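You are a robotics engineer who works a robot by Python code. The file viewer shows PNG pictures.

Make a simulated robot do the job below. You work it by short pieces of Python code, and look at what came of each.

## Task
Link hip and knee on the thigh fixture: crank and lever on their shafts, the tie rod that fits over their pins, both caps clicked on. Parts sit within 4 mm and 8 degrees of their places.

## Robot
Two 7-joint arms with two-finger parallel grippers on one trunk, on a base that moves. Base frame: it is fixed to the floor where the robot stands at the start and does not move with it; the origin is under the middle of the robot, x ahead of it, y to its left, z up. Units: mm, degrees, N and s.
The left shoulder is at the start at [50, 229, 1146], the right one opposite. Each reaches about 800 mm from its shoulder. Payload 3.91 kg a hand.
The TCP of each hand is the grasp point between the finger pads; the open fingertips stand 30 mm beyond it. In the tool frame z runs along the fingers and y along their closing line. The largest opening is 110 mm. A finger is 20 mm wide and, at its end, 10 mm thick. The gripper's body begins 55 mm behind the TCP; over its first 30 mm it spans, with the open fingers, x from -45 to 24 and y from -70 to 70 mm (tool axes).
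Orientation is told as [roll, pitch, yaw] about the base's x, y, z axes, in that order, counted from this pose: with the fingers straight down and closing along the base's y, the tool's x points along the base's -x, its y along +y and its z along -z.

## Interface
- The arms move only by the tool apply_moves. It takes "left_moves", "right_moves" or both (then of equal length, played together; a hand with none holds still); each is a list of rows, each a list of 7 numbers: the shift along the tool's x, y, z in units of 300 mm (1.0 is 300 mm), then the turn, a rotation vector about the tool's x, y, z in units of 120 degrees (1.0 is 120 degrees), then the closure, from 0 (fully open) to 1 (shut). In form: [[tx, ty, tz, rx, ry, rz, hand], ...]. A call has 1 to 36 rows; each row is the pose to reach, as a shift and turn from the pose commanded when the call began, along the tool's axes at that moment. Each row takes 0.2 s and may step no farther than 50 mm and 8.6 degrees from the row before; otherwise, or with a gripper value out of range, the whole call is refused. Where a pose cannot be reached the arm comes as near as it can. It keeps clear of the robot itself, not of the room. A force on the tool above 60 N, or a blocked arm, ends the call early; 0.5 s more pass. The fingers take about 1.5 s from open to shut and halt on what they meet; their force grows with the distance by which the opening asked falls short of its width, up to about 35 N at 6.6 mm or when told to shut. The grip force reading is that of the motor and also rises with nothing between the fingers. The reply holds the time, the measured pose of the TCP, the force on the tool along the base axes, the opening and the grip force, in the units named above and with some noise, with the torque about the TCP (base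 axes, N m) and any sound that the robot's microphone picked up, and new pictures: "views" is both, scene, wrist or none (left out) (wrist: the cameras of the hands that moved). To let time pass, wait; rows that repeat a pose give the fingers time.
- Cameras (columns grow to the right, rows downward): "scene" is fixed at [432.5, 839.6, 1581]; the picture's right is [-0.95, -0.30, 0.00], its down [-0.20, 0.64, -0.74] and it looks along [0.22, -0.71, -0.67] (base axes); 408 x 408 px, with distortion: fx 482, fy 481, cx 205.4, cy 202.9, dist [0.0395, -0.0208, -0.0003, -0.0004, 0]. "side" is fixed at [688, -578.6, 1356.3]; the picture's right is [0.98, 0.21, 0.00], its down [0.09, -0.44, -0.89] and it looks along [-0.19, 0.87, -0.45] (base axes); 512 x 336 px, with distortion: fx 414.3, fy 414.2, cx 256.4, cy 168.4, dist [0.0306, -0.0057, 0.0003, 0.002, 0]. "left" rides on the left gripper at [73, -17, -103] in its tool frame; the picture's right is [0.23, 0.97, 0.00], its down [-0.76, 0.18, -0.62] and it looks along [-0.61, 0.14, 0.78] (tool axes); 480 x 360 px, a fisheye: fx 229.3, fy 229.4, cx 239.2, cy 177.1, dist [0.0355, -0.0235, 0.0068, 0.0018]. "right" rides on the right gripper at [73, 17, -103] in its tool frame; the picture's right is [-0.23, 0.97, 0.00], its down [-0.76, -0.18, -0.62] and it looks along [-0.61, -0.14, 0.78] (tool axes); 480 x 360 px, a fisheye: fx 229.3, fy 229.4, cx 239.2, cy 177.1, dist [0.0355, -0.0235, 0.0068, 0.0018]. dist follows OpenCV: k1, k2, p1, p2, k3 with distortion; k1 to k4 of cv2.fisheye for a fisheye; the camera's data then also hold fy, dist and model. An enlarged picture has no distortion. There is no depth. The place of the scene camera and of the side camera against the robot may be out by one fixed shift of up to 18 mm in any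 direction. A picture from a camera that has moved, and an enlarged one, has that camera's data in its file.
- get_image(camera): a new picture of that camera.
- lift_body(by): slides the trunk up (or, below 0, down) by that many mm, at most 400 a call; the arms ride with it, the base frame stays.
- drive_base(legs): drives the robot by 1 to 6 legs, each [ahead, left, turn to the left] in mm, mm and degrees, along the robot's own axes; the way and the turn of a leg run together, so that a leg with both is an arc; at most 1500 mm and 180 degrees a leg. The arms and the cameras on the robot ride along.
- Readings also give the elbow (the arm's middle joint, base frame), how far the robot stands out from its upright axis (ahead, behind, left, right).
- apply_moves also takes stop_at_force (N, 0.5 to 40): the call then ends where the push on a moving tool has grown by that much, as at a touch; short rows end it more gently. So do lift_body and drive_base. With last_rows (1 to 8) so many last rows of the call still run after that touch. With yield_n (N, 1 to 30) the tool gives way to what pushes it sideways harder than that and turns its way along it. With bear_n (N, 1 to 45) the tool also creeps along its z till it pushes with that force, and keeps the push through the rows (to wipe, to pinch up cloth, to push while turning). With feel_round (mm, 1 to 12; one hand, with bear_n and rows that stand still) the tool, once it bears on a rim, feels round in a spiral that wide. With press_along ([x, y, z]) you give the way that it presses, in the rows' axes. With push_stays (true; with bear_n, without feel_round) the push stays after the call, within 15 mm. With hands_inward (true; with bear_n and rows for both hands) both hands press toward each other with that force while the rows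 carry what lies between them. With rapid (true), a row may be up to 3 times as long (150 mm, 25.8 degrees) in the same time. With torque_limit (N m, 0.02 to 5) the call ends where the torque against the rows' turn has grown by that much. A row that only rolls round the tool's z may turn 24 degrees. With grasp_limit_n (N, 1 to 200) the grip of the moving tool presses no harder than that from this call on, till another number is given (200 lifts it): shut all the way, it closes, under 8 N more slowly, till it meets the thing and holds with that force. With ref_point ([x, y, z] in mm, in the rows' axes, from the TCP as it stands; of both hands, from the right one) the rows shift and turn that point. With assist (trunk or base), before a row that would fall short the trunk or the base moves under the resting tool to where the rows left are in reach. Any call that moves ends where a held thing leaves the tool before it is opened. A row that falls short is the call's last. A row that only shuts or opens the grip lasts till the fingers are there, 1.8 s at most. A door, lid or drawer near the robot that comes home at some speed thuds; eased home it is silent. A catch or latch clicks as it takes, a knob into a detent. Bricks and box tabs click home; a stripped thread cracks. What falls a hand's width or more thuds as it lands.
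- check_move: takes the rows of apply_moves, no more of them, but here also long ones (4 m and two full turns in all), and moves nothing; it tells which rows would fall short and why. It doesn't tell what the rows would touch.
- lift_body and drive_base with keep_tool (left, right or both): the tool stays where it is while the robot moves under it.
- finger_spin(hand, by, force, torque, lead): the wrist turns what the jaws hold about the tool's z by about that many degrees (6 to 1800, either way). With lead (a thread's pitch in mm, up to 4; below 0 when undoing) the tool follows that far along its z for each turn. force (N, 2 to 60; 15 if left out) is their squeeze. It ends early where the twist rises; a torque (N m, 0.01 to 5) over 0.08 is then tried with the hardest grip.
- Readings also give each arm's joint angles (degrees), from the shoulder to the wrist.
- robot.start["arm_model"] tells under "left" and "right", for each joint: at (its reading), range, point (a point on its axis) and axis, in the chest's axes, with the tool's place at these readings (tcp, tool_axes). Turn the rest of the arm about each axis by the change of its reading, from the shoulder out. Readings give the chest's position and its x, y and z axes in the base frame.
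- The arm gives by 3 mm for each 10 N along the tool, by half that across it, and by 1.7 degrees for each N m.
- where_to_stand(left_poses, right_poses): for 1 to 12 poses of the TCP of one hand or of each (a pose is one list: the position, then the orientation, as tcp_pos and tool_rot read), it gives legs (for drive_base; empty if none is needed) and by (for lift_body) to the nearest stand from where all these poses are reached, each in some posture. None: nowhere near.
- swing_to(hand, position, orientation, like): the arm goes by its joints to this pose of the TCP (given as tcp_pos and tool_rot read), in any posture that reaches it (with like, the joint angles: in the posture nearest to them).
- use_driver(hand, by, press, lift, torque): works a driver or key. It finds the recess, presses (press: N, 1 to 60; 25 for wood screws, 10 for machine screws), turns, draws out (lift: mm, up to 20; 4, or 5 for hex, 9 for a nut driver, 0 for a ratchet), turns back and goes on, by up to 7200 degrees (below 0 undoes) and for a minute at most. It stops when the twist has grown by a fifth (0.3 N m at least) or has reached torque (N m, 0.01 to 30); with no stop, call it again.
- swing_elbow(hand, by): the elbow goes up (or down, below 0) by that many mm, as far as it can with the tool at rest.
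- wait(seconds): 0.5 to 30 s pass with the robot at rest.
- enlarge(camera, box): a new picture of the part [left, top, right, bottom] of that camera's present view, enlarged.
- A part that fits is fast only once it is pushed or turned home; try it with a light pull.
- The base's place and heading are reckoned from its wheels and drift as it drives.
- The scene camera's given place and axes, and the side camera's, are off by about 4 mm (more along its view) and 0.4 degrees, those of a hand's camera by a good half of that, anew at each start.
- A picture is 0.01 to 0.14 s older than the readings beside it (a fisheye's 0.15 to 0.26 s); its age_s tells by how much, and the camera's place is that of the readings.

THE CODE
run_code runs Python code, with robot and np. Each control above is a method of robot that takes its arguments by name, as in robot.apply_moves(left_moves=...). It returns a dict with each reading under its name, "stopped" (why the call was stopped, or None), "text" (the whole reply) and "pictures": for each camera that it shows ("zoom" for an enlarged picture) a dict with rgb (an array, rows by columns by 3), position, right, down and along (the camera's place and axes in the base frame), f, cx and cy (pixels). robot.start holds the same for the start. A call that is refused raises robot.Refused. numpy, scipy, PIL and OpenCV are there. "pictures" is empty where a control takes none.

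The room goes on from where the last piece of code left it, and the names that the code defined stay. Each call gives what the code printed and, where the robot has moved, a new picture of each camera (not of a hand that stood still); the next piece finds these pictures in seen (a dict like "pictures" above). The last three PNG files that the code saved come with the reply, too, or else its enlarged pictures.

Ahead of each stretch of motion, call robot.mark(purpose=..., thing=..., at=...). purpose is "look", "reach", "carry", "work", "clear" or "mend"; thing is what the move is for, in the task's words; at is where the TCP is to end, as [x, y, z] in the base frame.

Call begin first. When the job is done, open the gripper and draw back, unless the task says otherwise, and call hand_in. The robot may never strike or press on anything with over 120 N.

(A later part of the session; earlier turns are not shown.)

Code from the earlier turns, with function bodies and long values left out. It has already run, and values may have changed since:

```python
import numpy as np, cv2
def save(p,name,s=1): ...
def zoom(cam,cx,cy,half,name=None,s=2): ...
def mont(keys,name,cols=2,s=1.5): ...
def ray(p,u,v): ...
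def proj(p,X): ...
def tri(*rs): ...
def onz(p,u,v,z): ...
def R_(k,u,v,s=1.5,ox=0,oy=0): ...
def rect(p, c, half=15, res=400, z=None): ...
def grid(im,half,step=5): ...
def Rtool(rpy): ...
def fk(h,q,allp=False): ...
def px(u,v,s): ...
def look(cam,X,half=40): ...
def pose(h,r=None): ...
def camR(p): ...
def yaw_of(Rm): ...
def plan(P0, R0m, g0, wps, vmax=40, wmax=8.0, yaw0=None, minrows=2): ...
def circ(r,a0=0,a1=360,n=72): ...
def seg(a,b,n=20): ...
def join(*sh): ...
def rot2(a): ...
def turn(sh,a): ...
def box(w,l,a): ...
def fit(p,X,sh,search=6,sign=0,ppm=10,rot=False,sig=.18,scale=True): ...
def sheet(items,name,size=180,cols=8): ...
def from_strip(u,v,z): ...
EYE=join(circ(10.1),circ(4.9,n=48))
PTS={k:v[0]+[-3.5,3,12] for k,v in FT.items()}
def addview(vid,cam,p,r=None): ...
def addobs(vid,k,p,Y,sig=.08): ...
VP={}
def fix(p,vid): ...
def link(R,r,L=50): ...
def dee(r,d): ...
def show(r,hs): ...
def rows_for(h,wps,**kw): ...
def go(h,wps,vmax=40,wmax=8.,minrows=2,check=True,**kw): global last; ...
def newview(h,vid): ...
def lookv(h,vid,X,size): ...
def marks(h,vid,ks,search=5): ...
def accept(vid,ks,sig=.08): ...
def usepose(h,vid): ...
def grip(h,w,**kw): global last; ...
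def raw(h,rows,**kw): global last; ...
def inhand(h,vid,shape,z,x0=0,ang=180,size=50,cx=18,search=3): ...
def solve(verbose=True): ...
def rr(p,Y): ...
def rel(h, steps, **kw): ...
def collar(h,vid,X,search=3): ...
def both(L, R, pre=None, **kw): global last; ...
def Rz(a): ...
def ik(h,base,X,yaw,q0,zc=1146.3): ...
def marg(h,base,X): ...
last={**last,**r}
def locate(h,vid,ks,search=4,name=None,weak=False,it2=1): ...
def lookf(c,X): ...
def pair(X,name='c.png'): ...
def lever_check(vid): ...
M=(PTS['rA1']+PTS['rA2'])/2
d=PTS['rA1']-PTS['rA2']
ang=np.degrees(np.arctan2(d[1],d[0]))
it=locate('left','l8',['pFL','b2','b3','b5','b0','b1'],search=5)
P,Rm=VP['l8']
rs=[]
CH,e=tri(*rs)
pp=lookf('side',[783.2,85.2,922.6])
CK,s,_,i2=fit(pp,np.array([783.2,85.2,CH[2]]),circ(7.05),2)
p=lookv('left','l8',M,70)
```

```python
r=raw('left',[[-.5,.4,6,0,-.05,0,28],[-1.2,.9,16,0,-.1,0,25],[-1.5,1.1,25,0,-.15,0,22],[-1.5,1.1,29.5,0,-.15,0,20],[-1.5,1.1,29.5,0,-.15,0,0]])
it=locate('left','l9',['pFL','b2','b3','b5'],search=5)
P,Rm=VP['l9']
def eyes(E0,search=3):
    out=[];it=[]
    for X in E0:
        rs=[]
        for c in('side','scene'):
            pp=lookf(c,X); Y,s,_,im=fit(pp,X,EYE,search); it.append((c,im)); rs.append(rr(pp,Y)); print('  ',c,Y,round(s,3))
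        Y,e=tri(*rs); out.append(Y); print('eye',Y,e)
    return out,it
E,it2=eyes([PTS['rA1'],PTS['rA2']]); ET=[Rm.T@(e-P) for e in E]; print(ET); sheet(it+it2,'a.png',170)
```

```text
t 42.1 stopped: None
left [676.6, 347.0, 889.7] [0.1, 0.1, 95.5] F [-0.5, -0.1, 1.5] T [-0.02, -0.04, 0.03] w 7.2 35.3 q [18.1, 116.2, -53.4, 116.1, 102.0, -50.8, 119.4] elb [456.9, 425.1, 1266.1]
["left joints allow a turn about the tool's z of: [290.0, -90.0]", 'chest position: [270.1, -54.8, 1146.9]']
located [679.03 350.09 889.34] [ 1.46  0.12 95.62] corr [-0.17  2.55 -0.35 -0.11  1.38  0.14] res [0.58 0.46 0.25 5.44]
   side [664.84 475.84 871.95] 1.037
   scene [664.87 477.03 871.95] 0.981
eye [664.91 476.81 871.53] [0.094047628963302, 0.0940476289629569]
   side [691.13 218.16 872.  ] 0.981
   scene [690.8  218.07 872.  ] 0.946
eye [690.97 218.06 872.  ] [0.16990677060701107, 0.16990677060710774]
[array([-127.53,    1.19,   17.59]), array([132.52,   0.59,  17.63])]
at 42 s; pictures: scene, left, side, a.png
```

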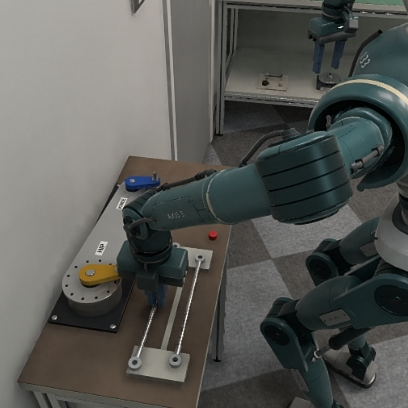

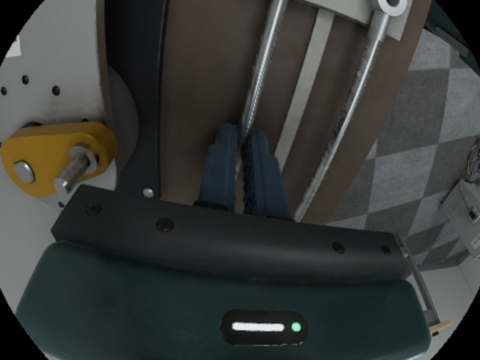

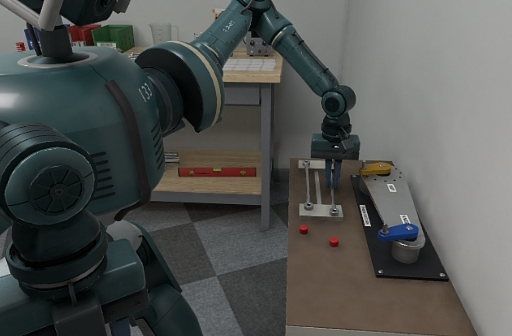

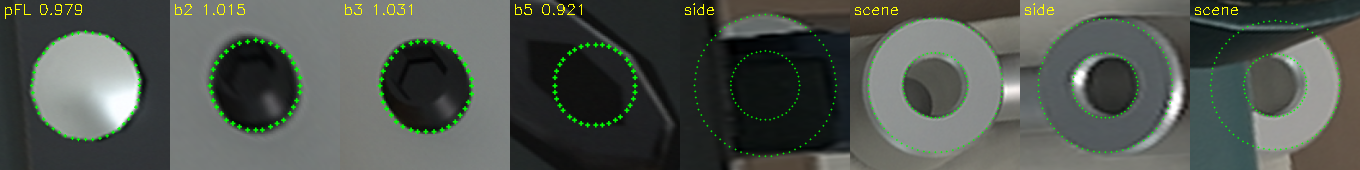

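```python
last['left_tcp_pos']=[678.0,347.6,889.5]; last['left_tool_rot']=[0.05,0.1,95.5]
robot.mark(purpose='carry',thing='tie rod',at=[765,213.5,940])
r=go('left',[(679,343,935,95.6,0),(705,295,987,96.2,0),(760,222,989,97.24,0),(766.2,213.9,979,97.24,0),(766.2,213.9,974,97.24,0)],vmax=24)
```

```text
t 45.0 stopped: None
left [767.4, 210.2, 974.2] [-0.1, -0.2, 97.1] F [0.5, -0.3, -1.6] T [-0.02, 0.02, 0.0] w 7.2 34.7 q [-21.9, 117.1, 8.5, 110.3, 109.5, -67.8, 139.3] elb [544.5, 384.0, 1269.1]
["left joints allow a turn about the tool's z of: [310.0, -50.0]", 'chest position: [270.2, -54.8, 1146.9]']
at 45 s; pictures: scene, left, side
```

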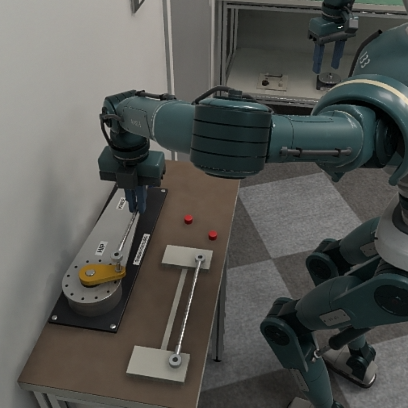

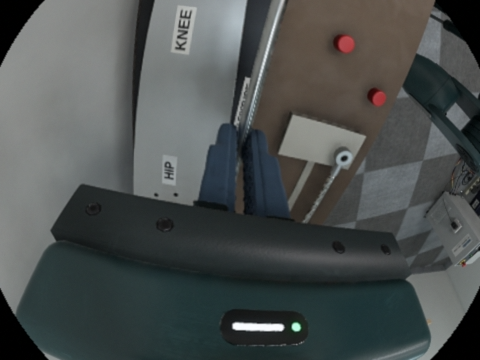

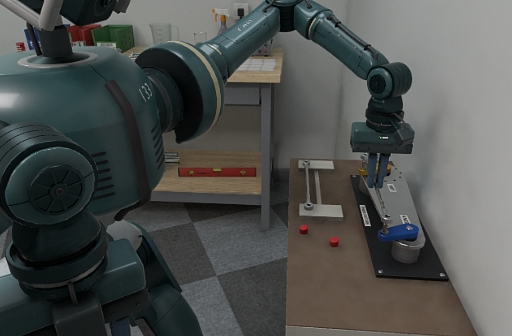

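```python
CH=np.array([749.2,342.6,922.5]); CK=np.array([783.2,85.2,922.7])
E,it=eyes([CH+[0,0,34],CK+[0,0,34]],search=5); sheet(it,'a.png',250)
pair(CH+[0,0,20],'b.png'); pair(CK+[0,0,20],'c.png')
```

```text
side [750.4  342.63 956.5 ] 0.966
   scene [750.14 340.95 956.5 ] 0.993
eye [750.12 341.3  957.  ] [0.2093935470627904, 0.20939354706266128]
   side [783.47  81.75 956.7 ] 0.984
   scene [782.61  83.45 956.7 ] 1.015
eye [783.31  82.57 956.05] [0.30348315762834127, 0.3034831576283017]
at 45 s; pictures: a.png, b.png, c.png
```

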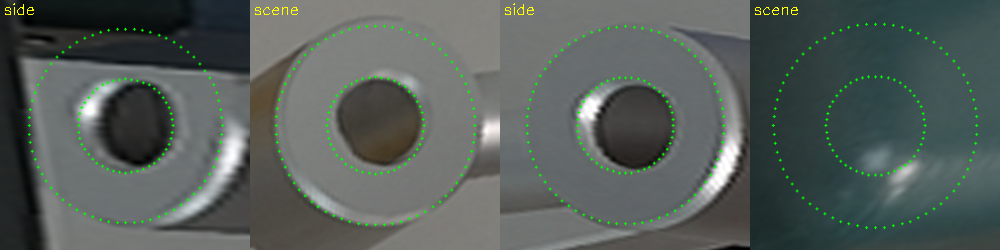

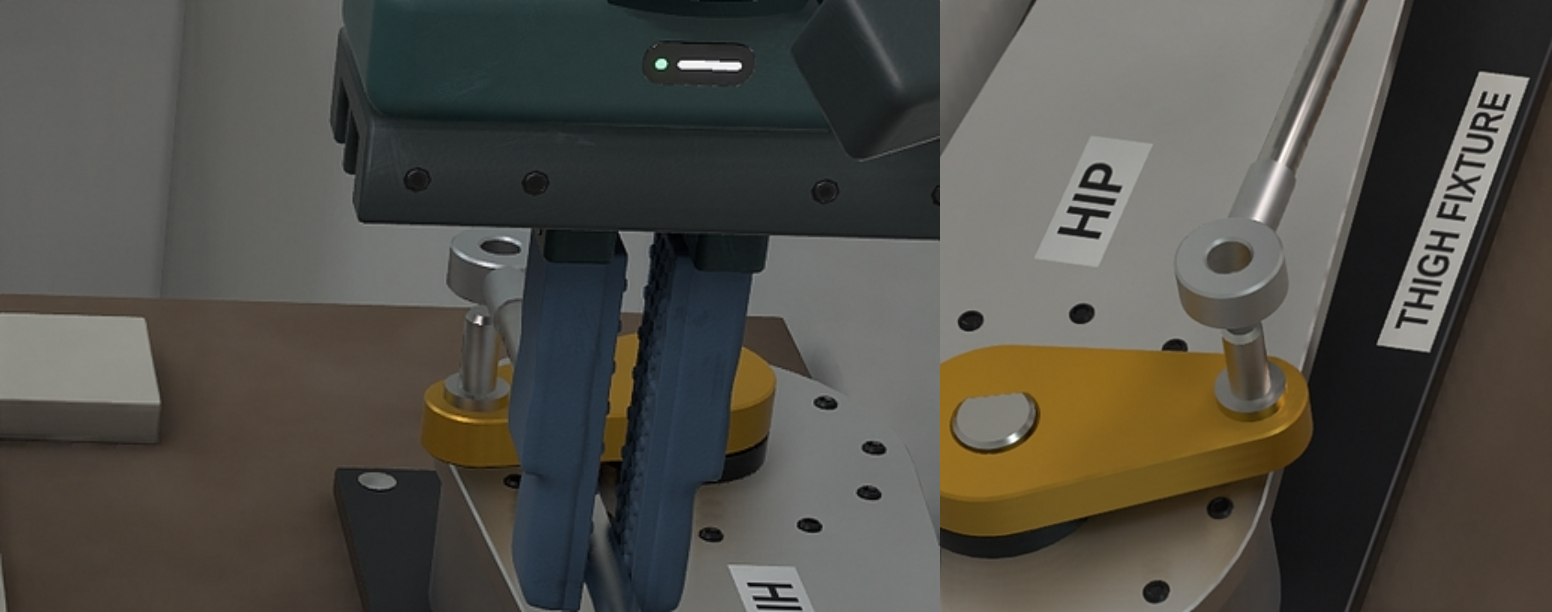

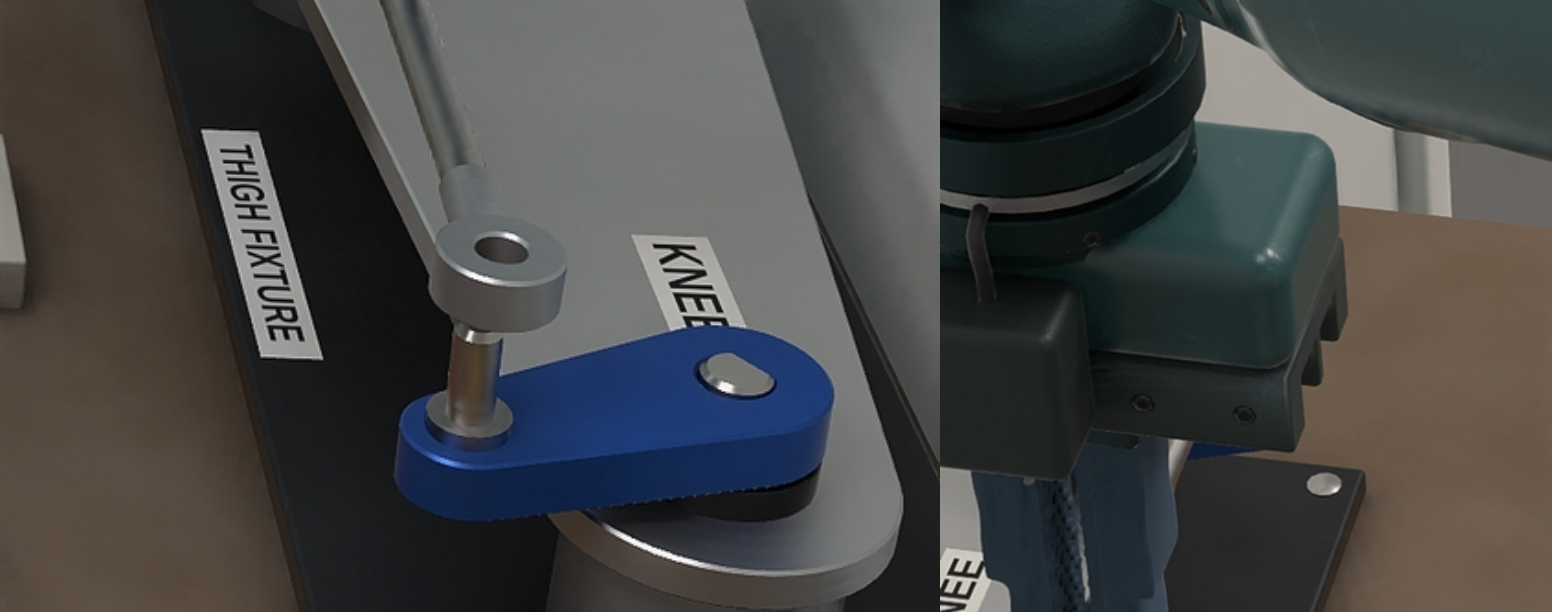

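```python
def ring(im,half,rs,col=(0,255,0)):
    im=im.copy(); res=im.shape[0]
    for r_ in rs:
        for a in np.radians(np.arange(0,360,10)): cv2.circle(im,(int(round(res/2-.5+r_*np.cos(a)*res/2/half)),int(round(res/2-.5+r_*np.sin(a)*res/2/half))),1,col,-1)
    cv2.circle(im,(res//2,res//2),2,col,-1); return im
def tile(c,X,rs,half=12.5,res=500,p=None):
    X=np.array(X,float); im=rect(p or lookf(c,X),X,half,res); return ring(np.clip(im*1.35,0,255).astype(np.uint8),half,rs)
EH=np.array([750.3,341.0,957.]); EK=np.array([783.4,83.0,955.9])
save(np.vstack([np.hstack([tile('scene',EH,[4.8,10]),tile('side',EH,[4.8,10]),tile('side',EK,[4.8,10])]),
 np.hstack([tile('scene',CH,[4,7]),tile('side',CH,[4,7]),tile('side',CK,[4,7])])]),'a.png')
```

```text
at 45 s; pictures: a.png
```

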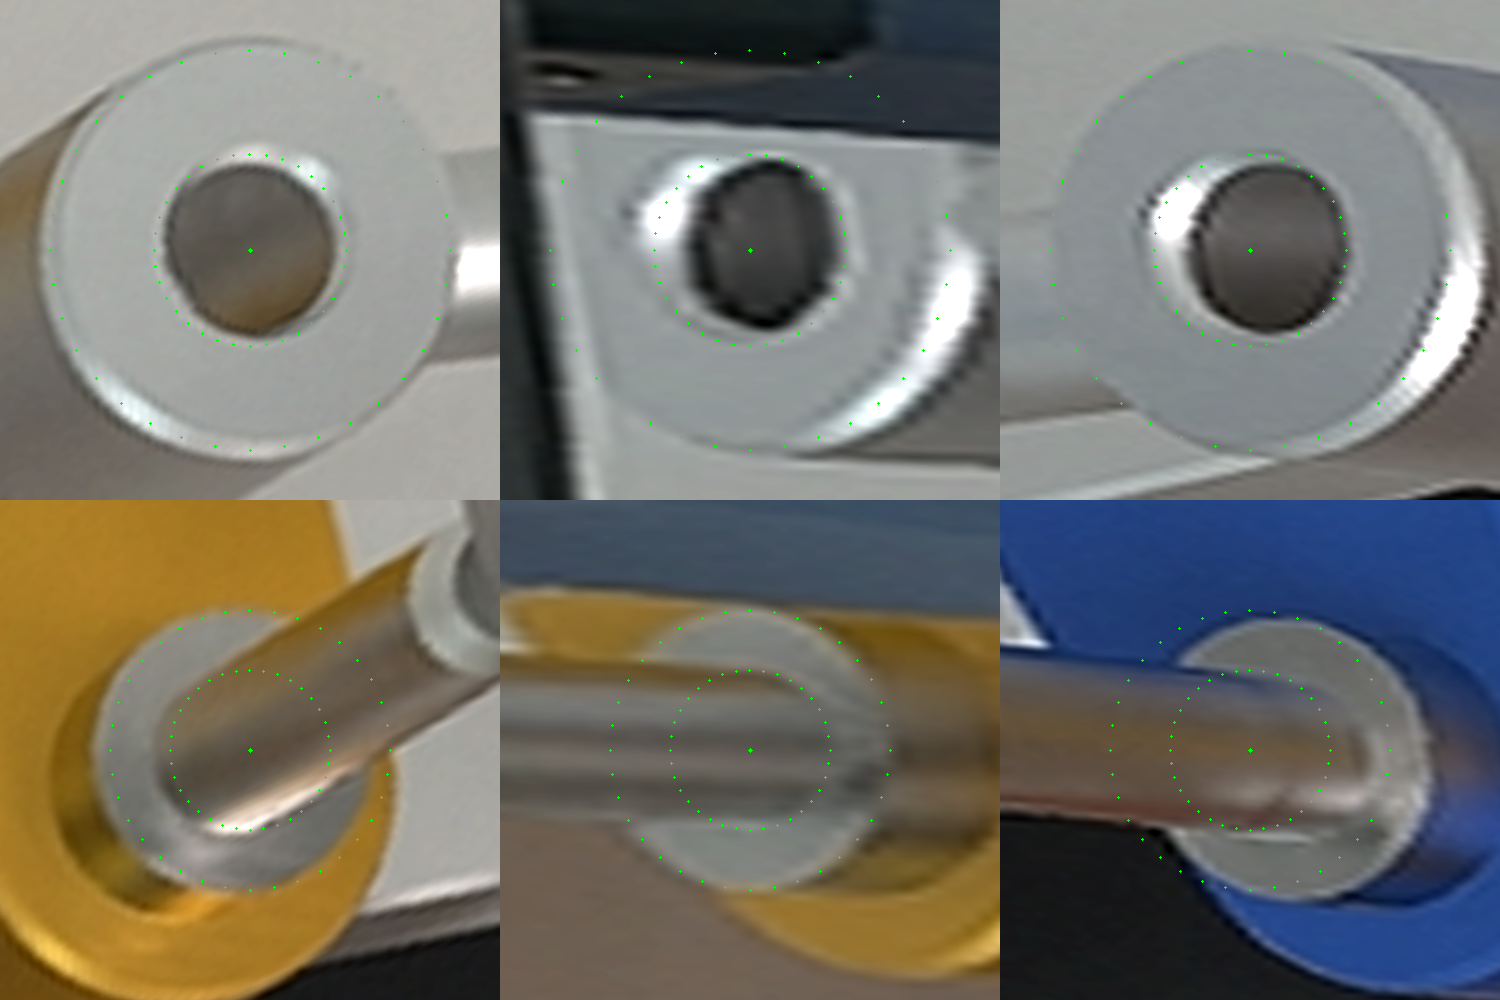

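```python
CH=np.array([749.3,343.2,922.2]); CK=np.array([782.8,84.7,921.8])
r=rel('left',[(-.7,1.4,-1.5,.1,0),(-1.1,2.2,-3.2,.13,0)])
def eye_tiles(zh,zk,name='a.png'):
    EH=np.r_[CH[:2],zh]; EK=np.r_[CK[:2],zk]
    save(np.hstack([tile('scene',EH,[4.8,10]),tile('side',EH,[4.8,10]),tile('side',EK,[4.8,10])]),name)
eye_tiles(953.5,952.5)
```

```text
t 45.8 stopped: None
left [763.2, 214.2, 970.6] [-0.1, -0.2, 97.1] F [-0.3, 0.3, -2.2] T [0.0, 0.01, -0.02] w 7.2 35.2 q [-21.1, 116.4, 7.5, 110.8, 108.7, -67.7, 139.3] elb [541.7, 387.1, 1269.0]
["left joints allow a turn about the tool's z of: [310.0, -50.0]", 'chest position: [270.2, -54.7, 1147.0]']
at 46 s; pictures: scene, left, side, a.png
```

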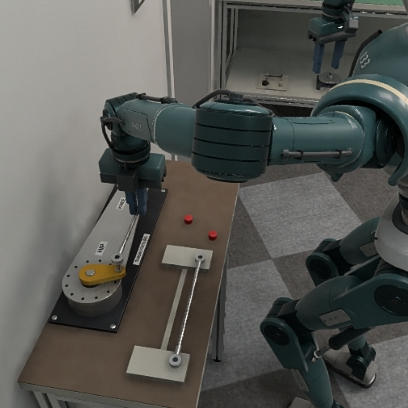

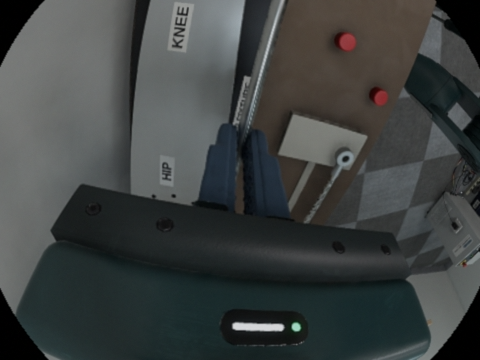

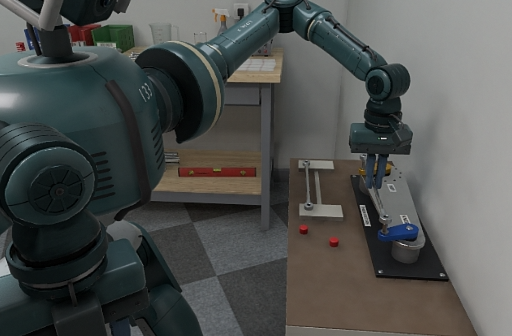

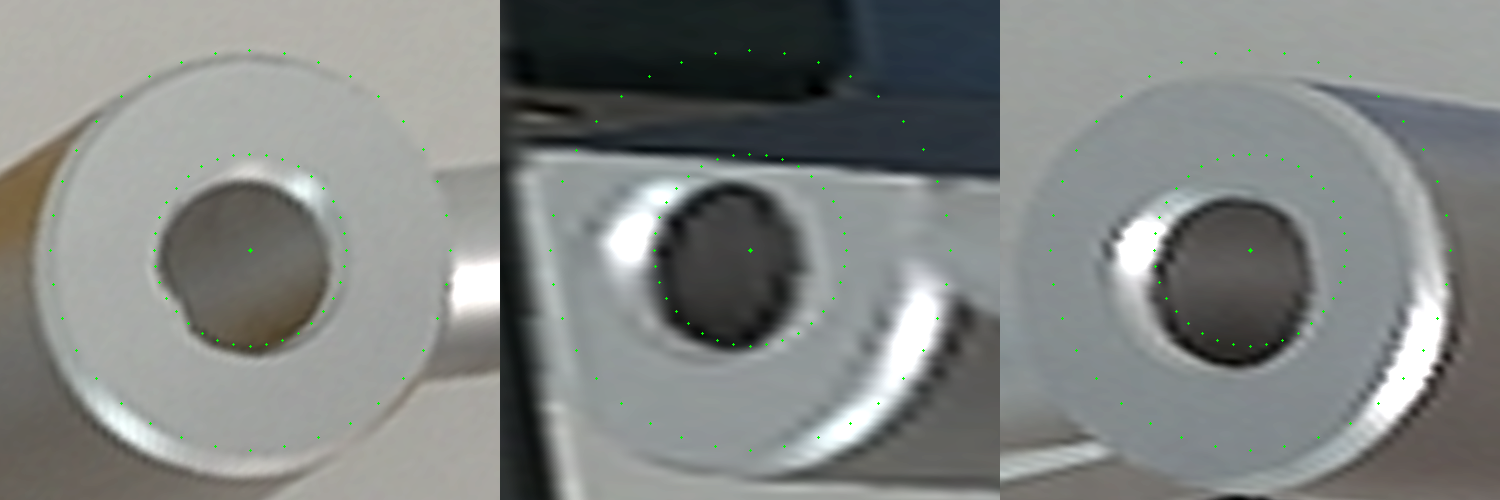

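```python
robot.mark(purpose='work',thing='tie rod',at=[764.5,213.5,949])
r=rel('left',[(1.0,-.5,-d,.15,0) for d in (.5,2,4,6.5,10,14,17.5,20,22,24,26)],stop_at_force=8)
pair(CH+[0,0,10],'b.png'); pair(CK+[0,0,10],'c.png')
```

```text
t 48.8 stopped: stopped in row 11 (left hand): the force on the tool changed by as much as was asked; the commanded pose now lies on the row's line, as far along as the tool got
left [764.7, 212.4, 949.5] [-0.4, -0.1, 97.2] F [-0.4, 0.1, 0.2] T [0.01, 0.0, -0.02] w 7.2 35.5 q [-24.8, 116.1, 7.6, 111.0, 106.5, -64.1, 140.3] elb [549.0, 385.8, 1264.2]
["left joints allow a turn about the tool's z of: [310.0, -50.0]", 'chest position: [270.1, -54.8, 1146.9]', "stopped in row 11 (left hand): the force on the tool changed by as much as was asked; the commanded pose now lies on the row's line, as far along as the tool got"]
at 49 s; pictures: scene, left, side, b.png, c.png
```

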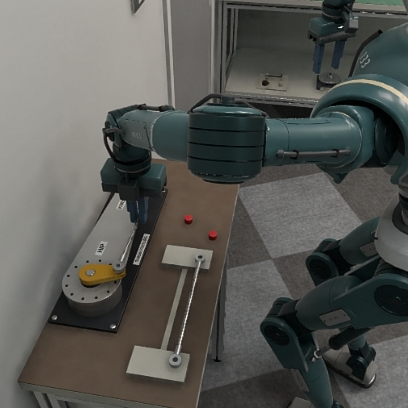

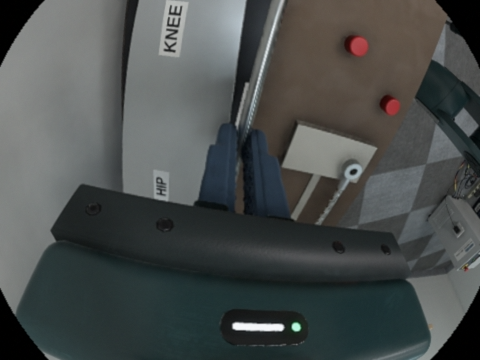

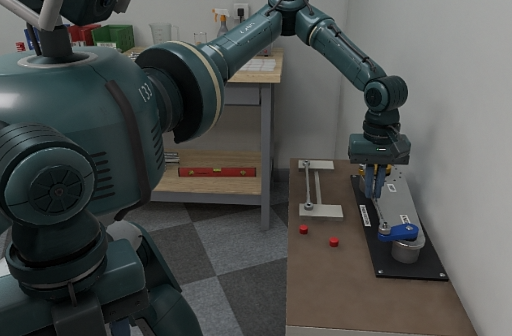

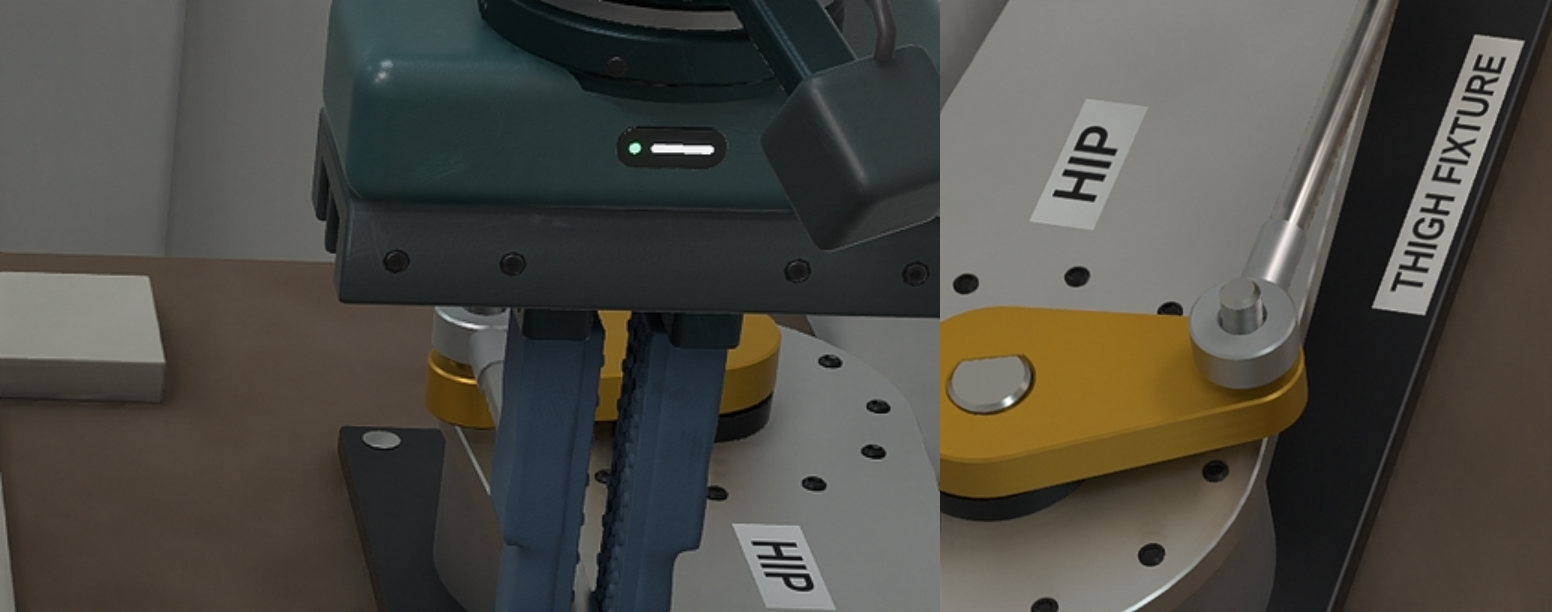

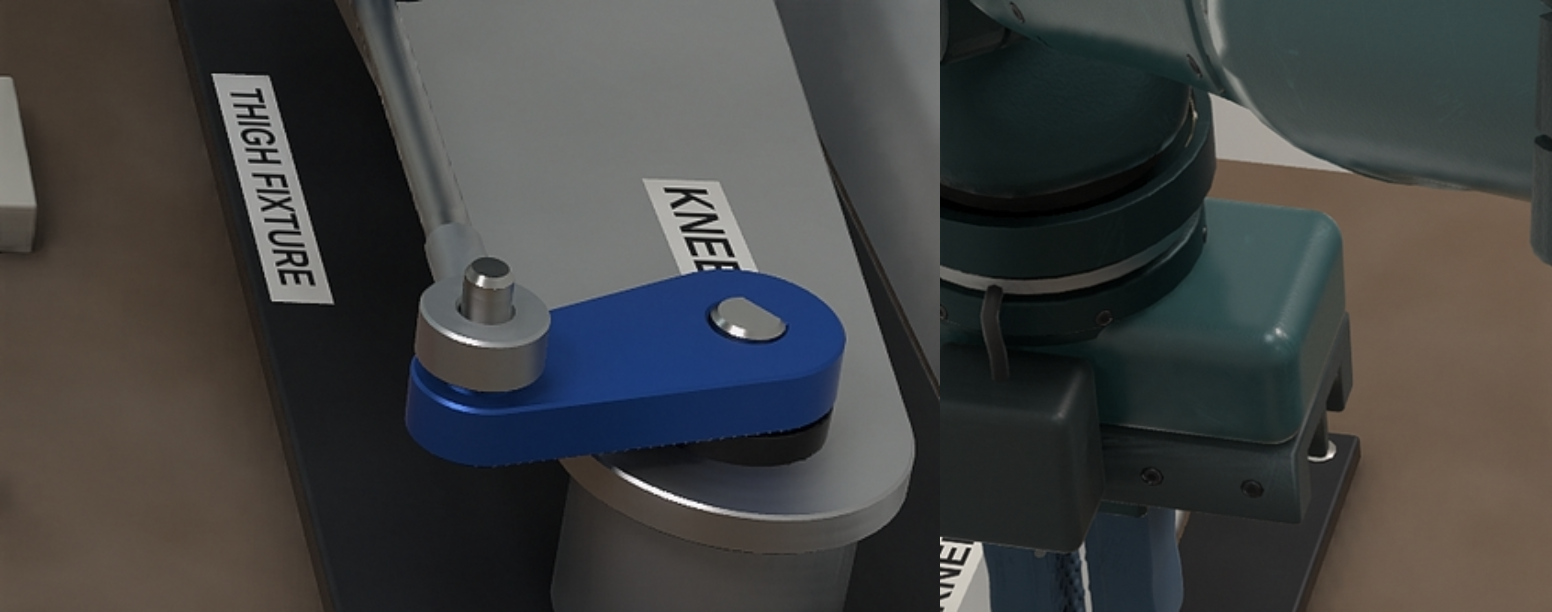

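```python
it=locate('left','l10',['Lknee','Lhip','rB2'],search=4)
CAPS=[]
for X in([695.5,121,861.],[631.5,152,861.]):
    X=np.array(X); rs=[]
    for c,pp in(('hand',lookv('left','l10',X,25)),('side',lookf('side',X)),('scene',lookf('scene',X))):
        d=X[:2]-pp['position'][:2]; aa=np.degrees(np.arctan2(d[1],d[0]))
        Y,s,_,im=fit(pp,X,circ(9,aa-95,aa+95),4,-1); print(c,Y,s*9); it.append((c,im)); rs.append(rr(pp,Y))
    Y,e=tri(*rs); CAPS.append(Y); print(Y,e)
sheet(it,'a.png',170,9)
```

```text
located [765.85 219.09 944.11] [ 0.67 -0.06 98.49] corr [-0.58  5.31 -5.24 -0.08  1.12  1.33] res [0.2  2.61 0.08]
hand [697.21 124.71 861.  ] 8.706580030494422
side [695.24 124.04 861.  ] 8.453239253404659
scene [695.86 121.21 861.  ] 8.652926257042092
[695.89 123.57 861.47] [1.7783511934407432, 0.6640271414303739, 1.4443436626358361]
hand [631.34 153.59 861.  ] 8.66740669798962
side [631.08 154.58 861.  ] 8.687089514824482
scene [631.48 151.93 861.  ] 8.784235380689003
[631.38 153.28 861.81] [0.5947501843687933, 0.2053309347941718, 0.4721239891337304]
at 49 s; pictures: a.png
```

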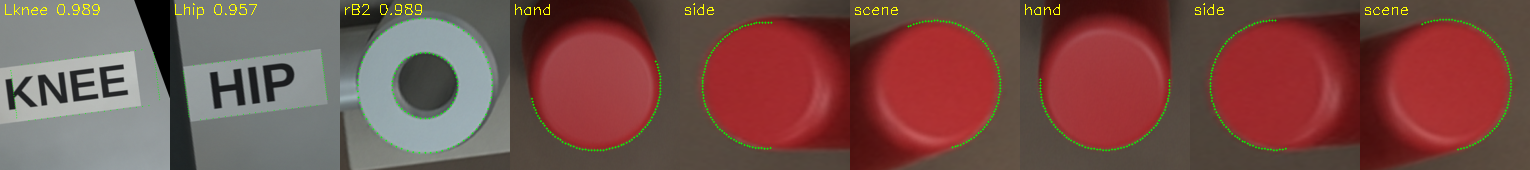

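```python
CAPS=[np.array([695.3,122.4,862.1]),np.array([631.2,153.0,862.1])]
robot.mark(purpose='clear',thing='tie rod',at=[765,213,978])
r=grip('left',26)
last['left_tcp_pos']=[766.1,214,949.3]; last['left_tool_rot']=[-0.1,-0.1,97.3]
robot.mark(purpose='reach',thing='cap',at=[695.3,122.4,883])
r=go('left',[(764,212,977,96,30),(712,145,968,72,36),(695.3,122.4,920,65,36),(695.3,122.4,903,65,36)],vmax=26)
```

```text
t 49.5 stopped: None
left [762.9, 214.0, 949.9] [0.0, 0.1, 97.3] F [-0.3, -0.7, -0.1] T [0.01, -0.03, 0.03] w 26.1 0.0 q [-24.8, 115.9, 7.5, 110.8, 107.0, -64.5, 139.9] elb [551.3, 386.0, 1262.5]
["left joints allow a turn about the tool's z of: [310.0, -50.0]", 'chest position: [270.1, -54.8, 1147.0]']
t 52.0 stopped: None
left [693.5, 124.5, 902.2] [0.0, -0.2, 65.1] F [-0.3, 0.8, 0.4] T [-0.02, -0.02, 0.01] w 35.6 0.0 q [-39.9, 125.5, 16.5, 126.8, 96.7, -52.1, 135.5] elb [592.9, 341.5, 1273.7]
["left joints allow a turn about the tool's z of: [300.0, -40.0]", 'chest position: [270.1, -54.8, 1147.0]']
at 52 s; pictures: scene, left, side
```

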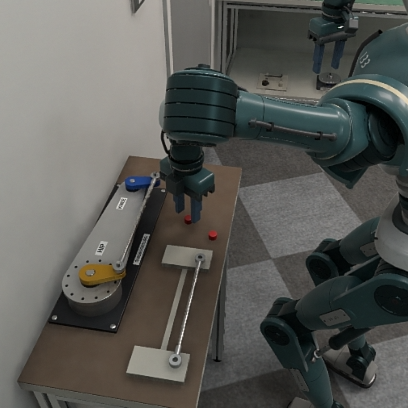

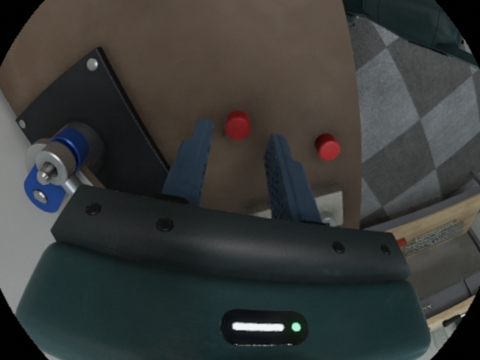

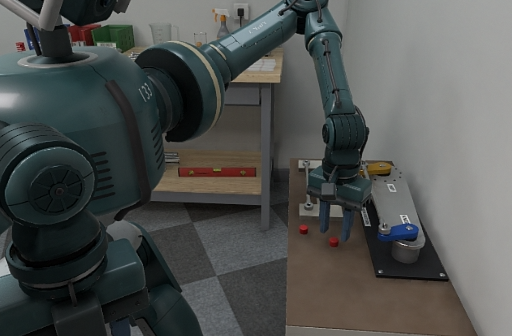

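```python
def capfit(pp,X,search=4):
    X=np.array(X,float); d=X[:2]-pp['position'][:2]; aa=np.degrees(np.arctan2(d[1],d[0]))
    q=dict(pp); a=pp['rgb'].astype(float); red=np.clip((a[...,0]-a[...,1])/(a.sum(2)+20)*400,0,255); q['rgb']=np.repeat(red[...,None],3,2).astype(np.uint8)
    Y,s,_,_=fit(q,X,circ(8.75,aa-100,aa+100),search,-1)
    return Y,s*8.75,tile(None,Y,[8.75*s],p=pp,res=300)
it=locate('left','l11',['pFR','pBR'],search=4)
P,Rm=VP['l11']
for X in CAPS:
    Y,s,im=capfit(lookv('left','l11',X,25),X); print(Y,s,Rm.T@(Y-P)); it.append(('cap',im))
sheet(it,'a.png',200)
PH=np.r_[CH[:2],940.3]; PK=np.r_[CK[:2],940.0]
save(np.vstack([np.hstack([tile(c,X,[3,4],half=8,res=400) for X in(PH,PK) for c in('scene','side')]),np.hstack([tile(c,X-[0,0,8.2],[4.8,10],half=12.5,res=400) for X in(PH,PK) for c in('scene','side')])]),'b.png')
```

```text
located [694.71 126.12 901.36] [ 0.05 -0.16 65.15] corr [-0.73  1.17 -0.58  0.01  0.02  0.09] res [0.01 0.01]
[695.51 122.01 862.1 ] 8.91154693032566 [ 3.51 -2.49 39.24]
[631.41 152.57 862.1 ] 8.886086612652765 [ 2.72 68.52 39.31]
at 52 s; pictures: a.png, b.png
```

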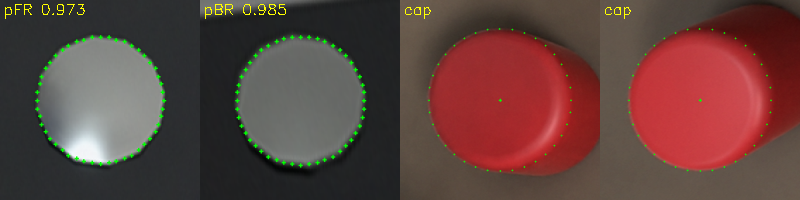

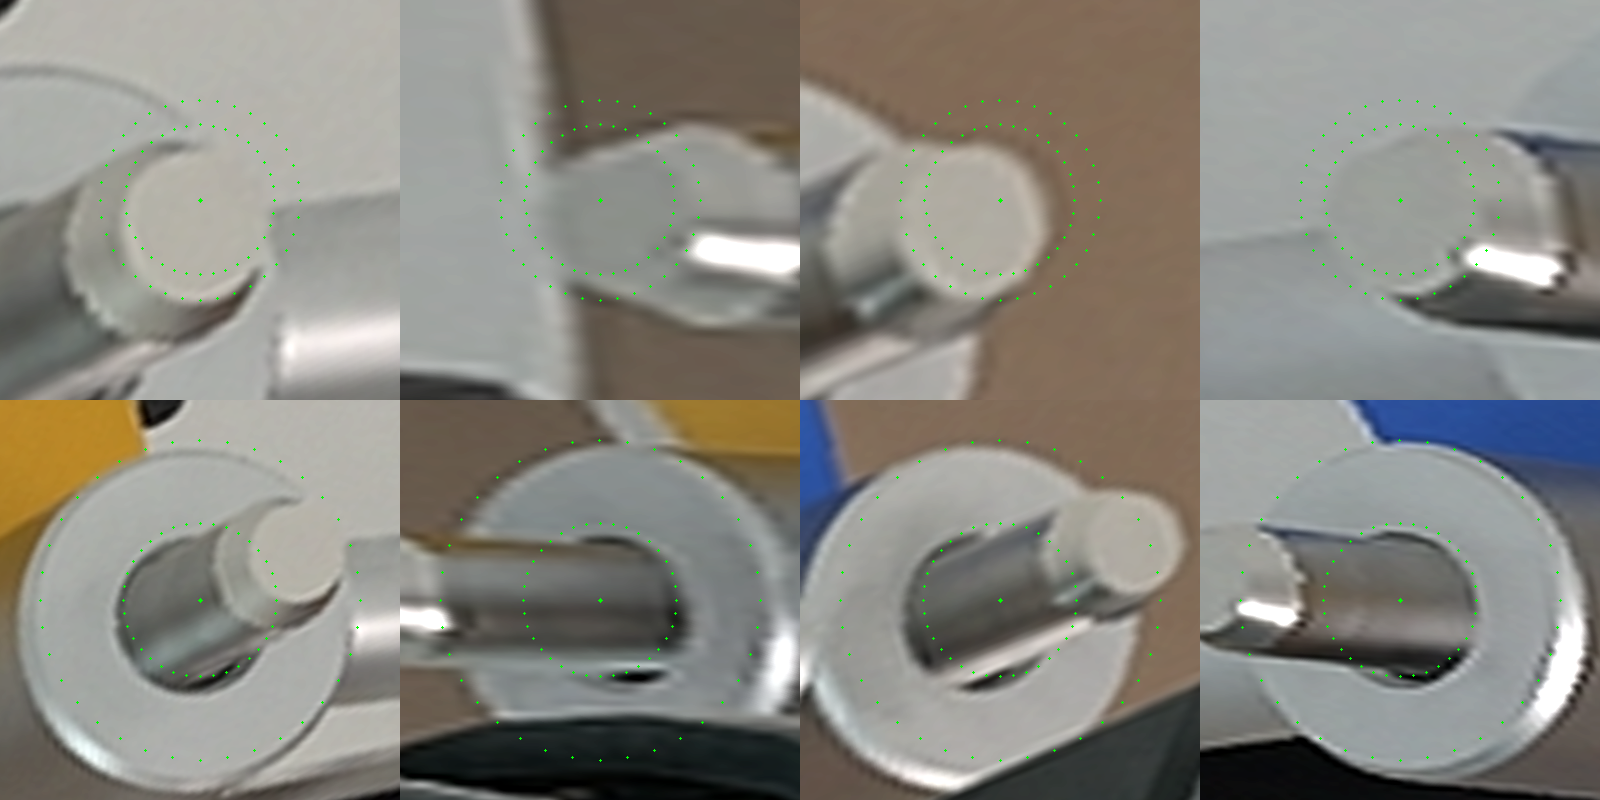

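```python
PH=np.array([748.55,343.2,940.15]); PK=np.array([782.25,85.4,939.6])
r=raw('left',[[1,-.6,5,0,0,0,34],[2.2,-1.3,13,0,0,0,31],[2.5,-1.5,18.5,0,0,0,29],[2.5,-1.5,18.5,0,0,0,0]])
it=locate('left','l12',['pFR','pBR'],search=4)
P,Rm=VP['l12']
Y,s,im=capfit(lookv('left','l12',CAPS[0],25),CAPS[0]); CT=Rm.T@(Y-P); print(Y,s,CT); save(im,'a.png'); pair(Y)
```

```text
t 53.5 stopped: None
left [693.7, 119.7, 883.1] [0.0, -0.2, 65.1] F [-1.5, -0.1, 0.3] T [0.0, 0.0, 0.01] w 16.9 35.5 q [-44.3, 127.1, 17.2, 125.8, 94.2, -49.1, 137.8] elb [606.3, 333.7, 1267.9]
["left joints allow a turn about the tool's z of: [310.0, -40.0]", 'chest position: [270.1, -54.8, 1147.0]']
located [695.85 123.17 883.23] [ 0.05 -0.22 65.14] corr [ 0.05  2.43 -0.18  0.01  0.02  0.1 ] res [0.01 0.01]
[695.42 122.39 862.1 ] 8.876459950264547 [ 0.96  0.05 21.13]
at 54 s; pictures: scene, left, side, a.png, c.png
```

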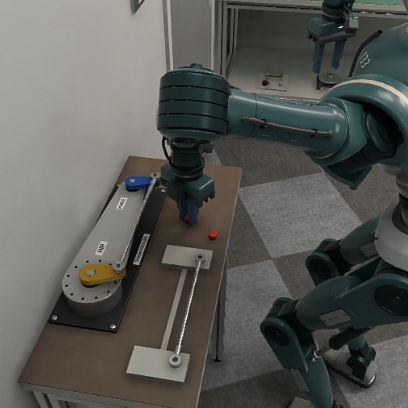

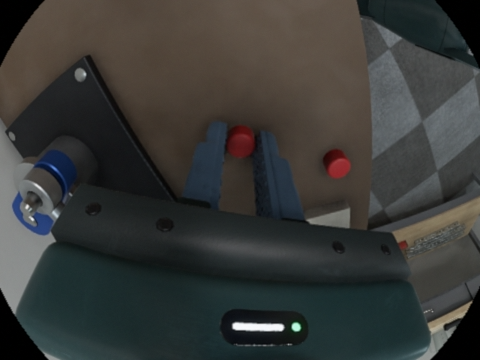

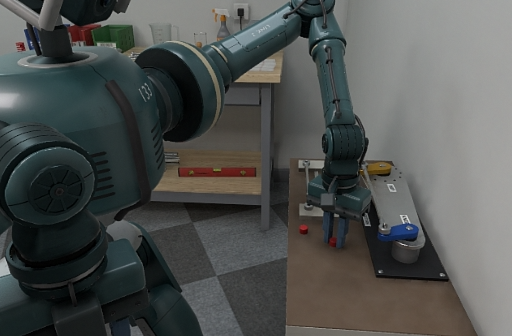

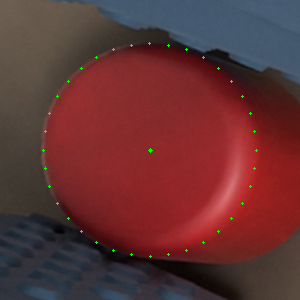

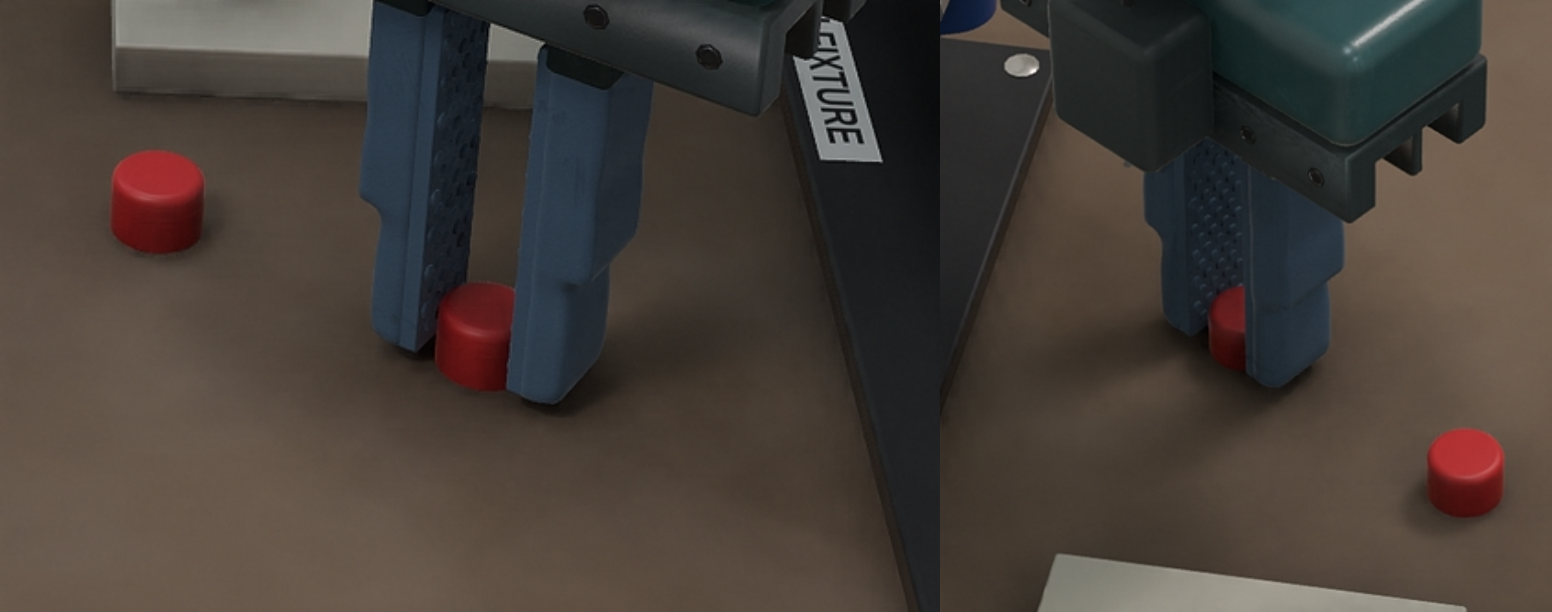

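```python
usepose('left','l12'); last['left_tool_rot']=[0.02,-0.15,65.1]
robot.mark(purpose='carry',thing='cap',at=[782.6,86.3,965])
r=go('left',[(699,122,915,65,0),(735,106,980,65,0),(775,89.5,989,65,0),(782.65,86.3,983,65,0),(782.65,86.3,978.5,65,0)],vmax=22)
```

```text
t 55.9 stopped: None
left [783.9, 83.6, 979.3] [0.3, 0.2, 65.1] F [-0.6, 0.7, 0.4] T [0.01, -0.03, 0.02] w 17.1 34.6 q [-42.9, 135.2, 29.6, 105.9, 117.7, -62.5, 120.2] elb [616.2, 293.8, 1297.0]
["left joints allow a turn about the tool's z of: [300.0, -60.0]", 'chest position: [270.1, -54.8, 1147.0]']
at 56 s; pictures: scene, left, side
```

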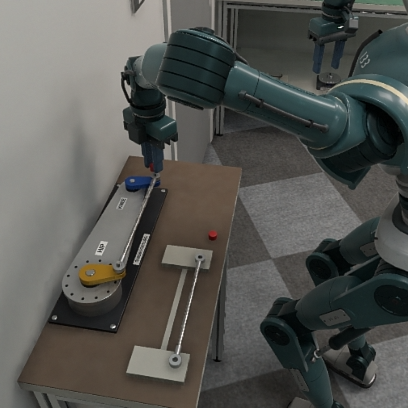

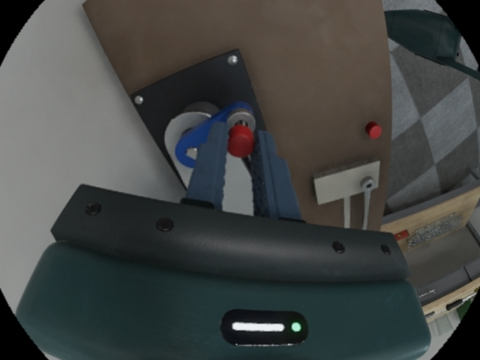

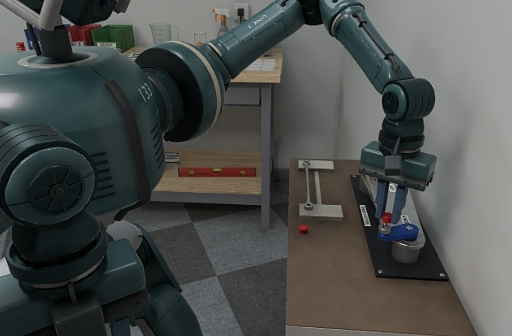

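```python
def cap_check(vid,ks,PIN):
    it=locate('left',vid,ks,search=4); P,Rm=VP[vid]; X=P+Rm@CT
    p=lookv('left',vid,X,30); Y,s,im=capfit(p,X,2); print('cap',Y,s,'in tool',Rm.T@(Y-P),'to pin',PIN-Y); it.append(('hand',im))
    for c in('side','scene'):
        pp=lookf(c,Y); Y2,s,im=capfit(pp,Y,2); print(c,Y2-Y,s); it.append((c,tile(c,Y,[8.7],p=pp,res=300)))
    sheet(it,'a.png',240); save(p,'b.png',1.5); pair(PIN+[0,0,3]); return Y
Y=cap_check('l13',['pFR','pBR'],PK)
```

```text
located [783.61  86.32 980.77] [ 0.31  0.2  65.11] corr [-1.25  2.43  1.93  0.02 -0.01  0.1 ] res [0.01 0.01]
cap [783.32  85.82 959.64] 8.410412759921684 in tool [ 0.5  -0.06 21.12] to pin [ -1.07  -0.42 -20.04]
side [-0.02 -3.78  0.  ] 7.2277711923734245
scene [ 5.49 -1.57  0.  ] 2.678938166520032
at 56 s; pictures: a.png, b.png, c.png
```

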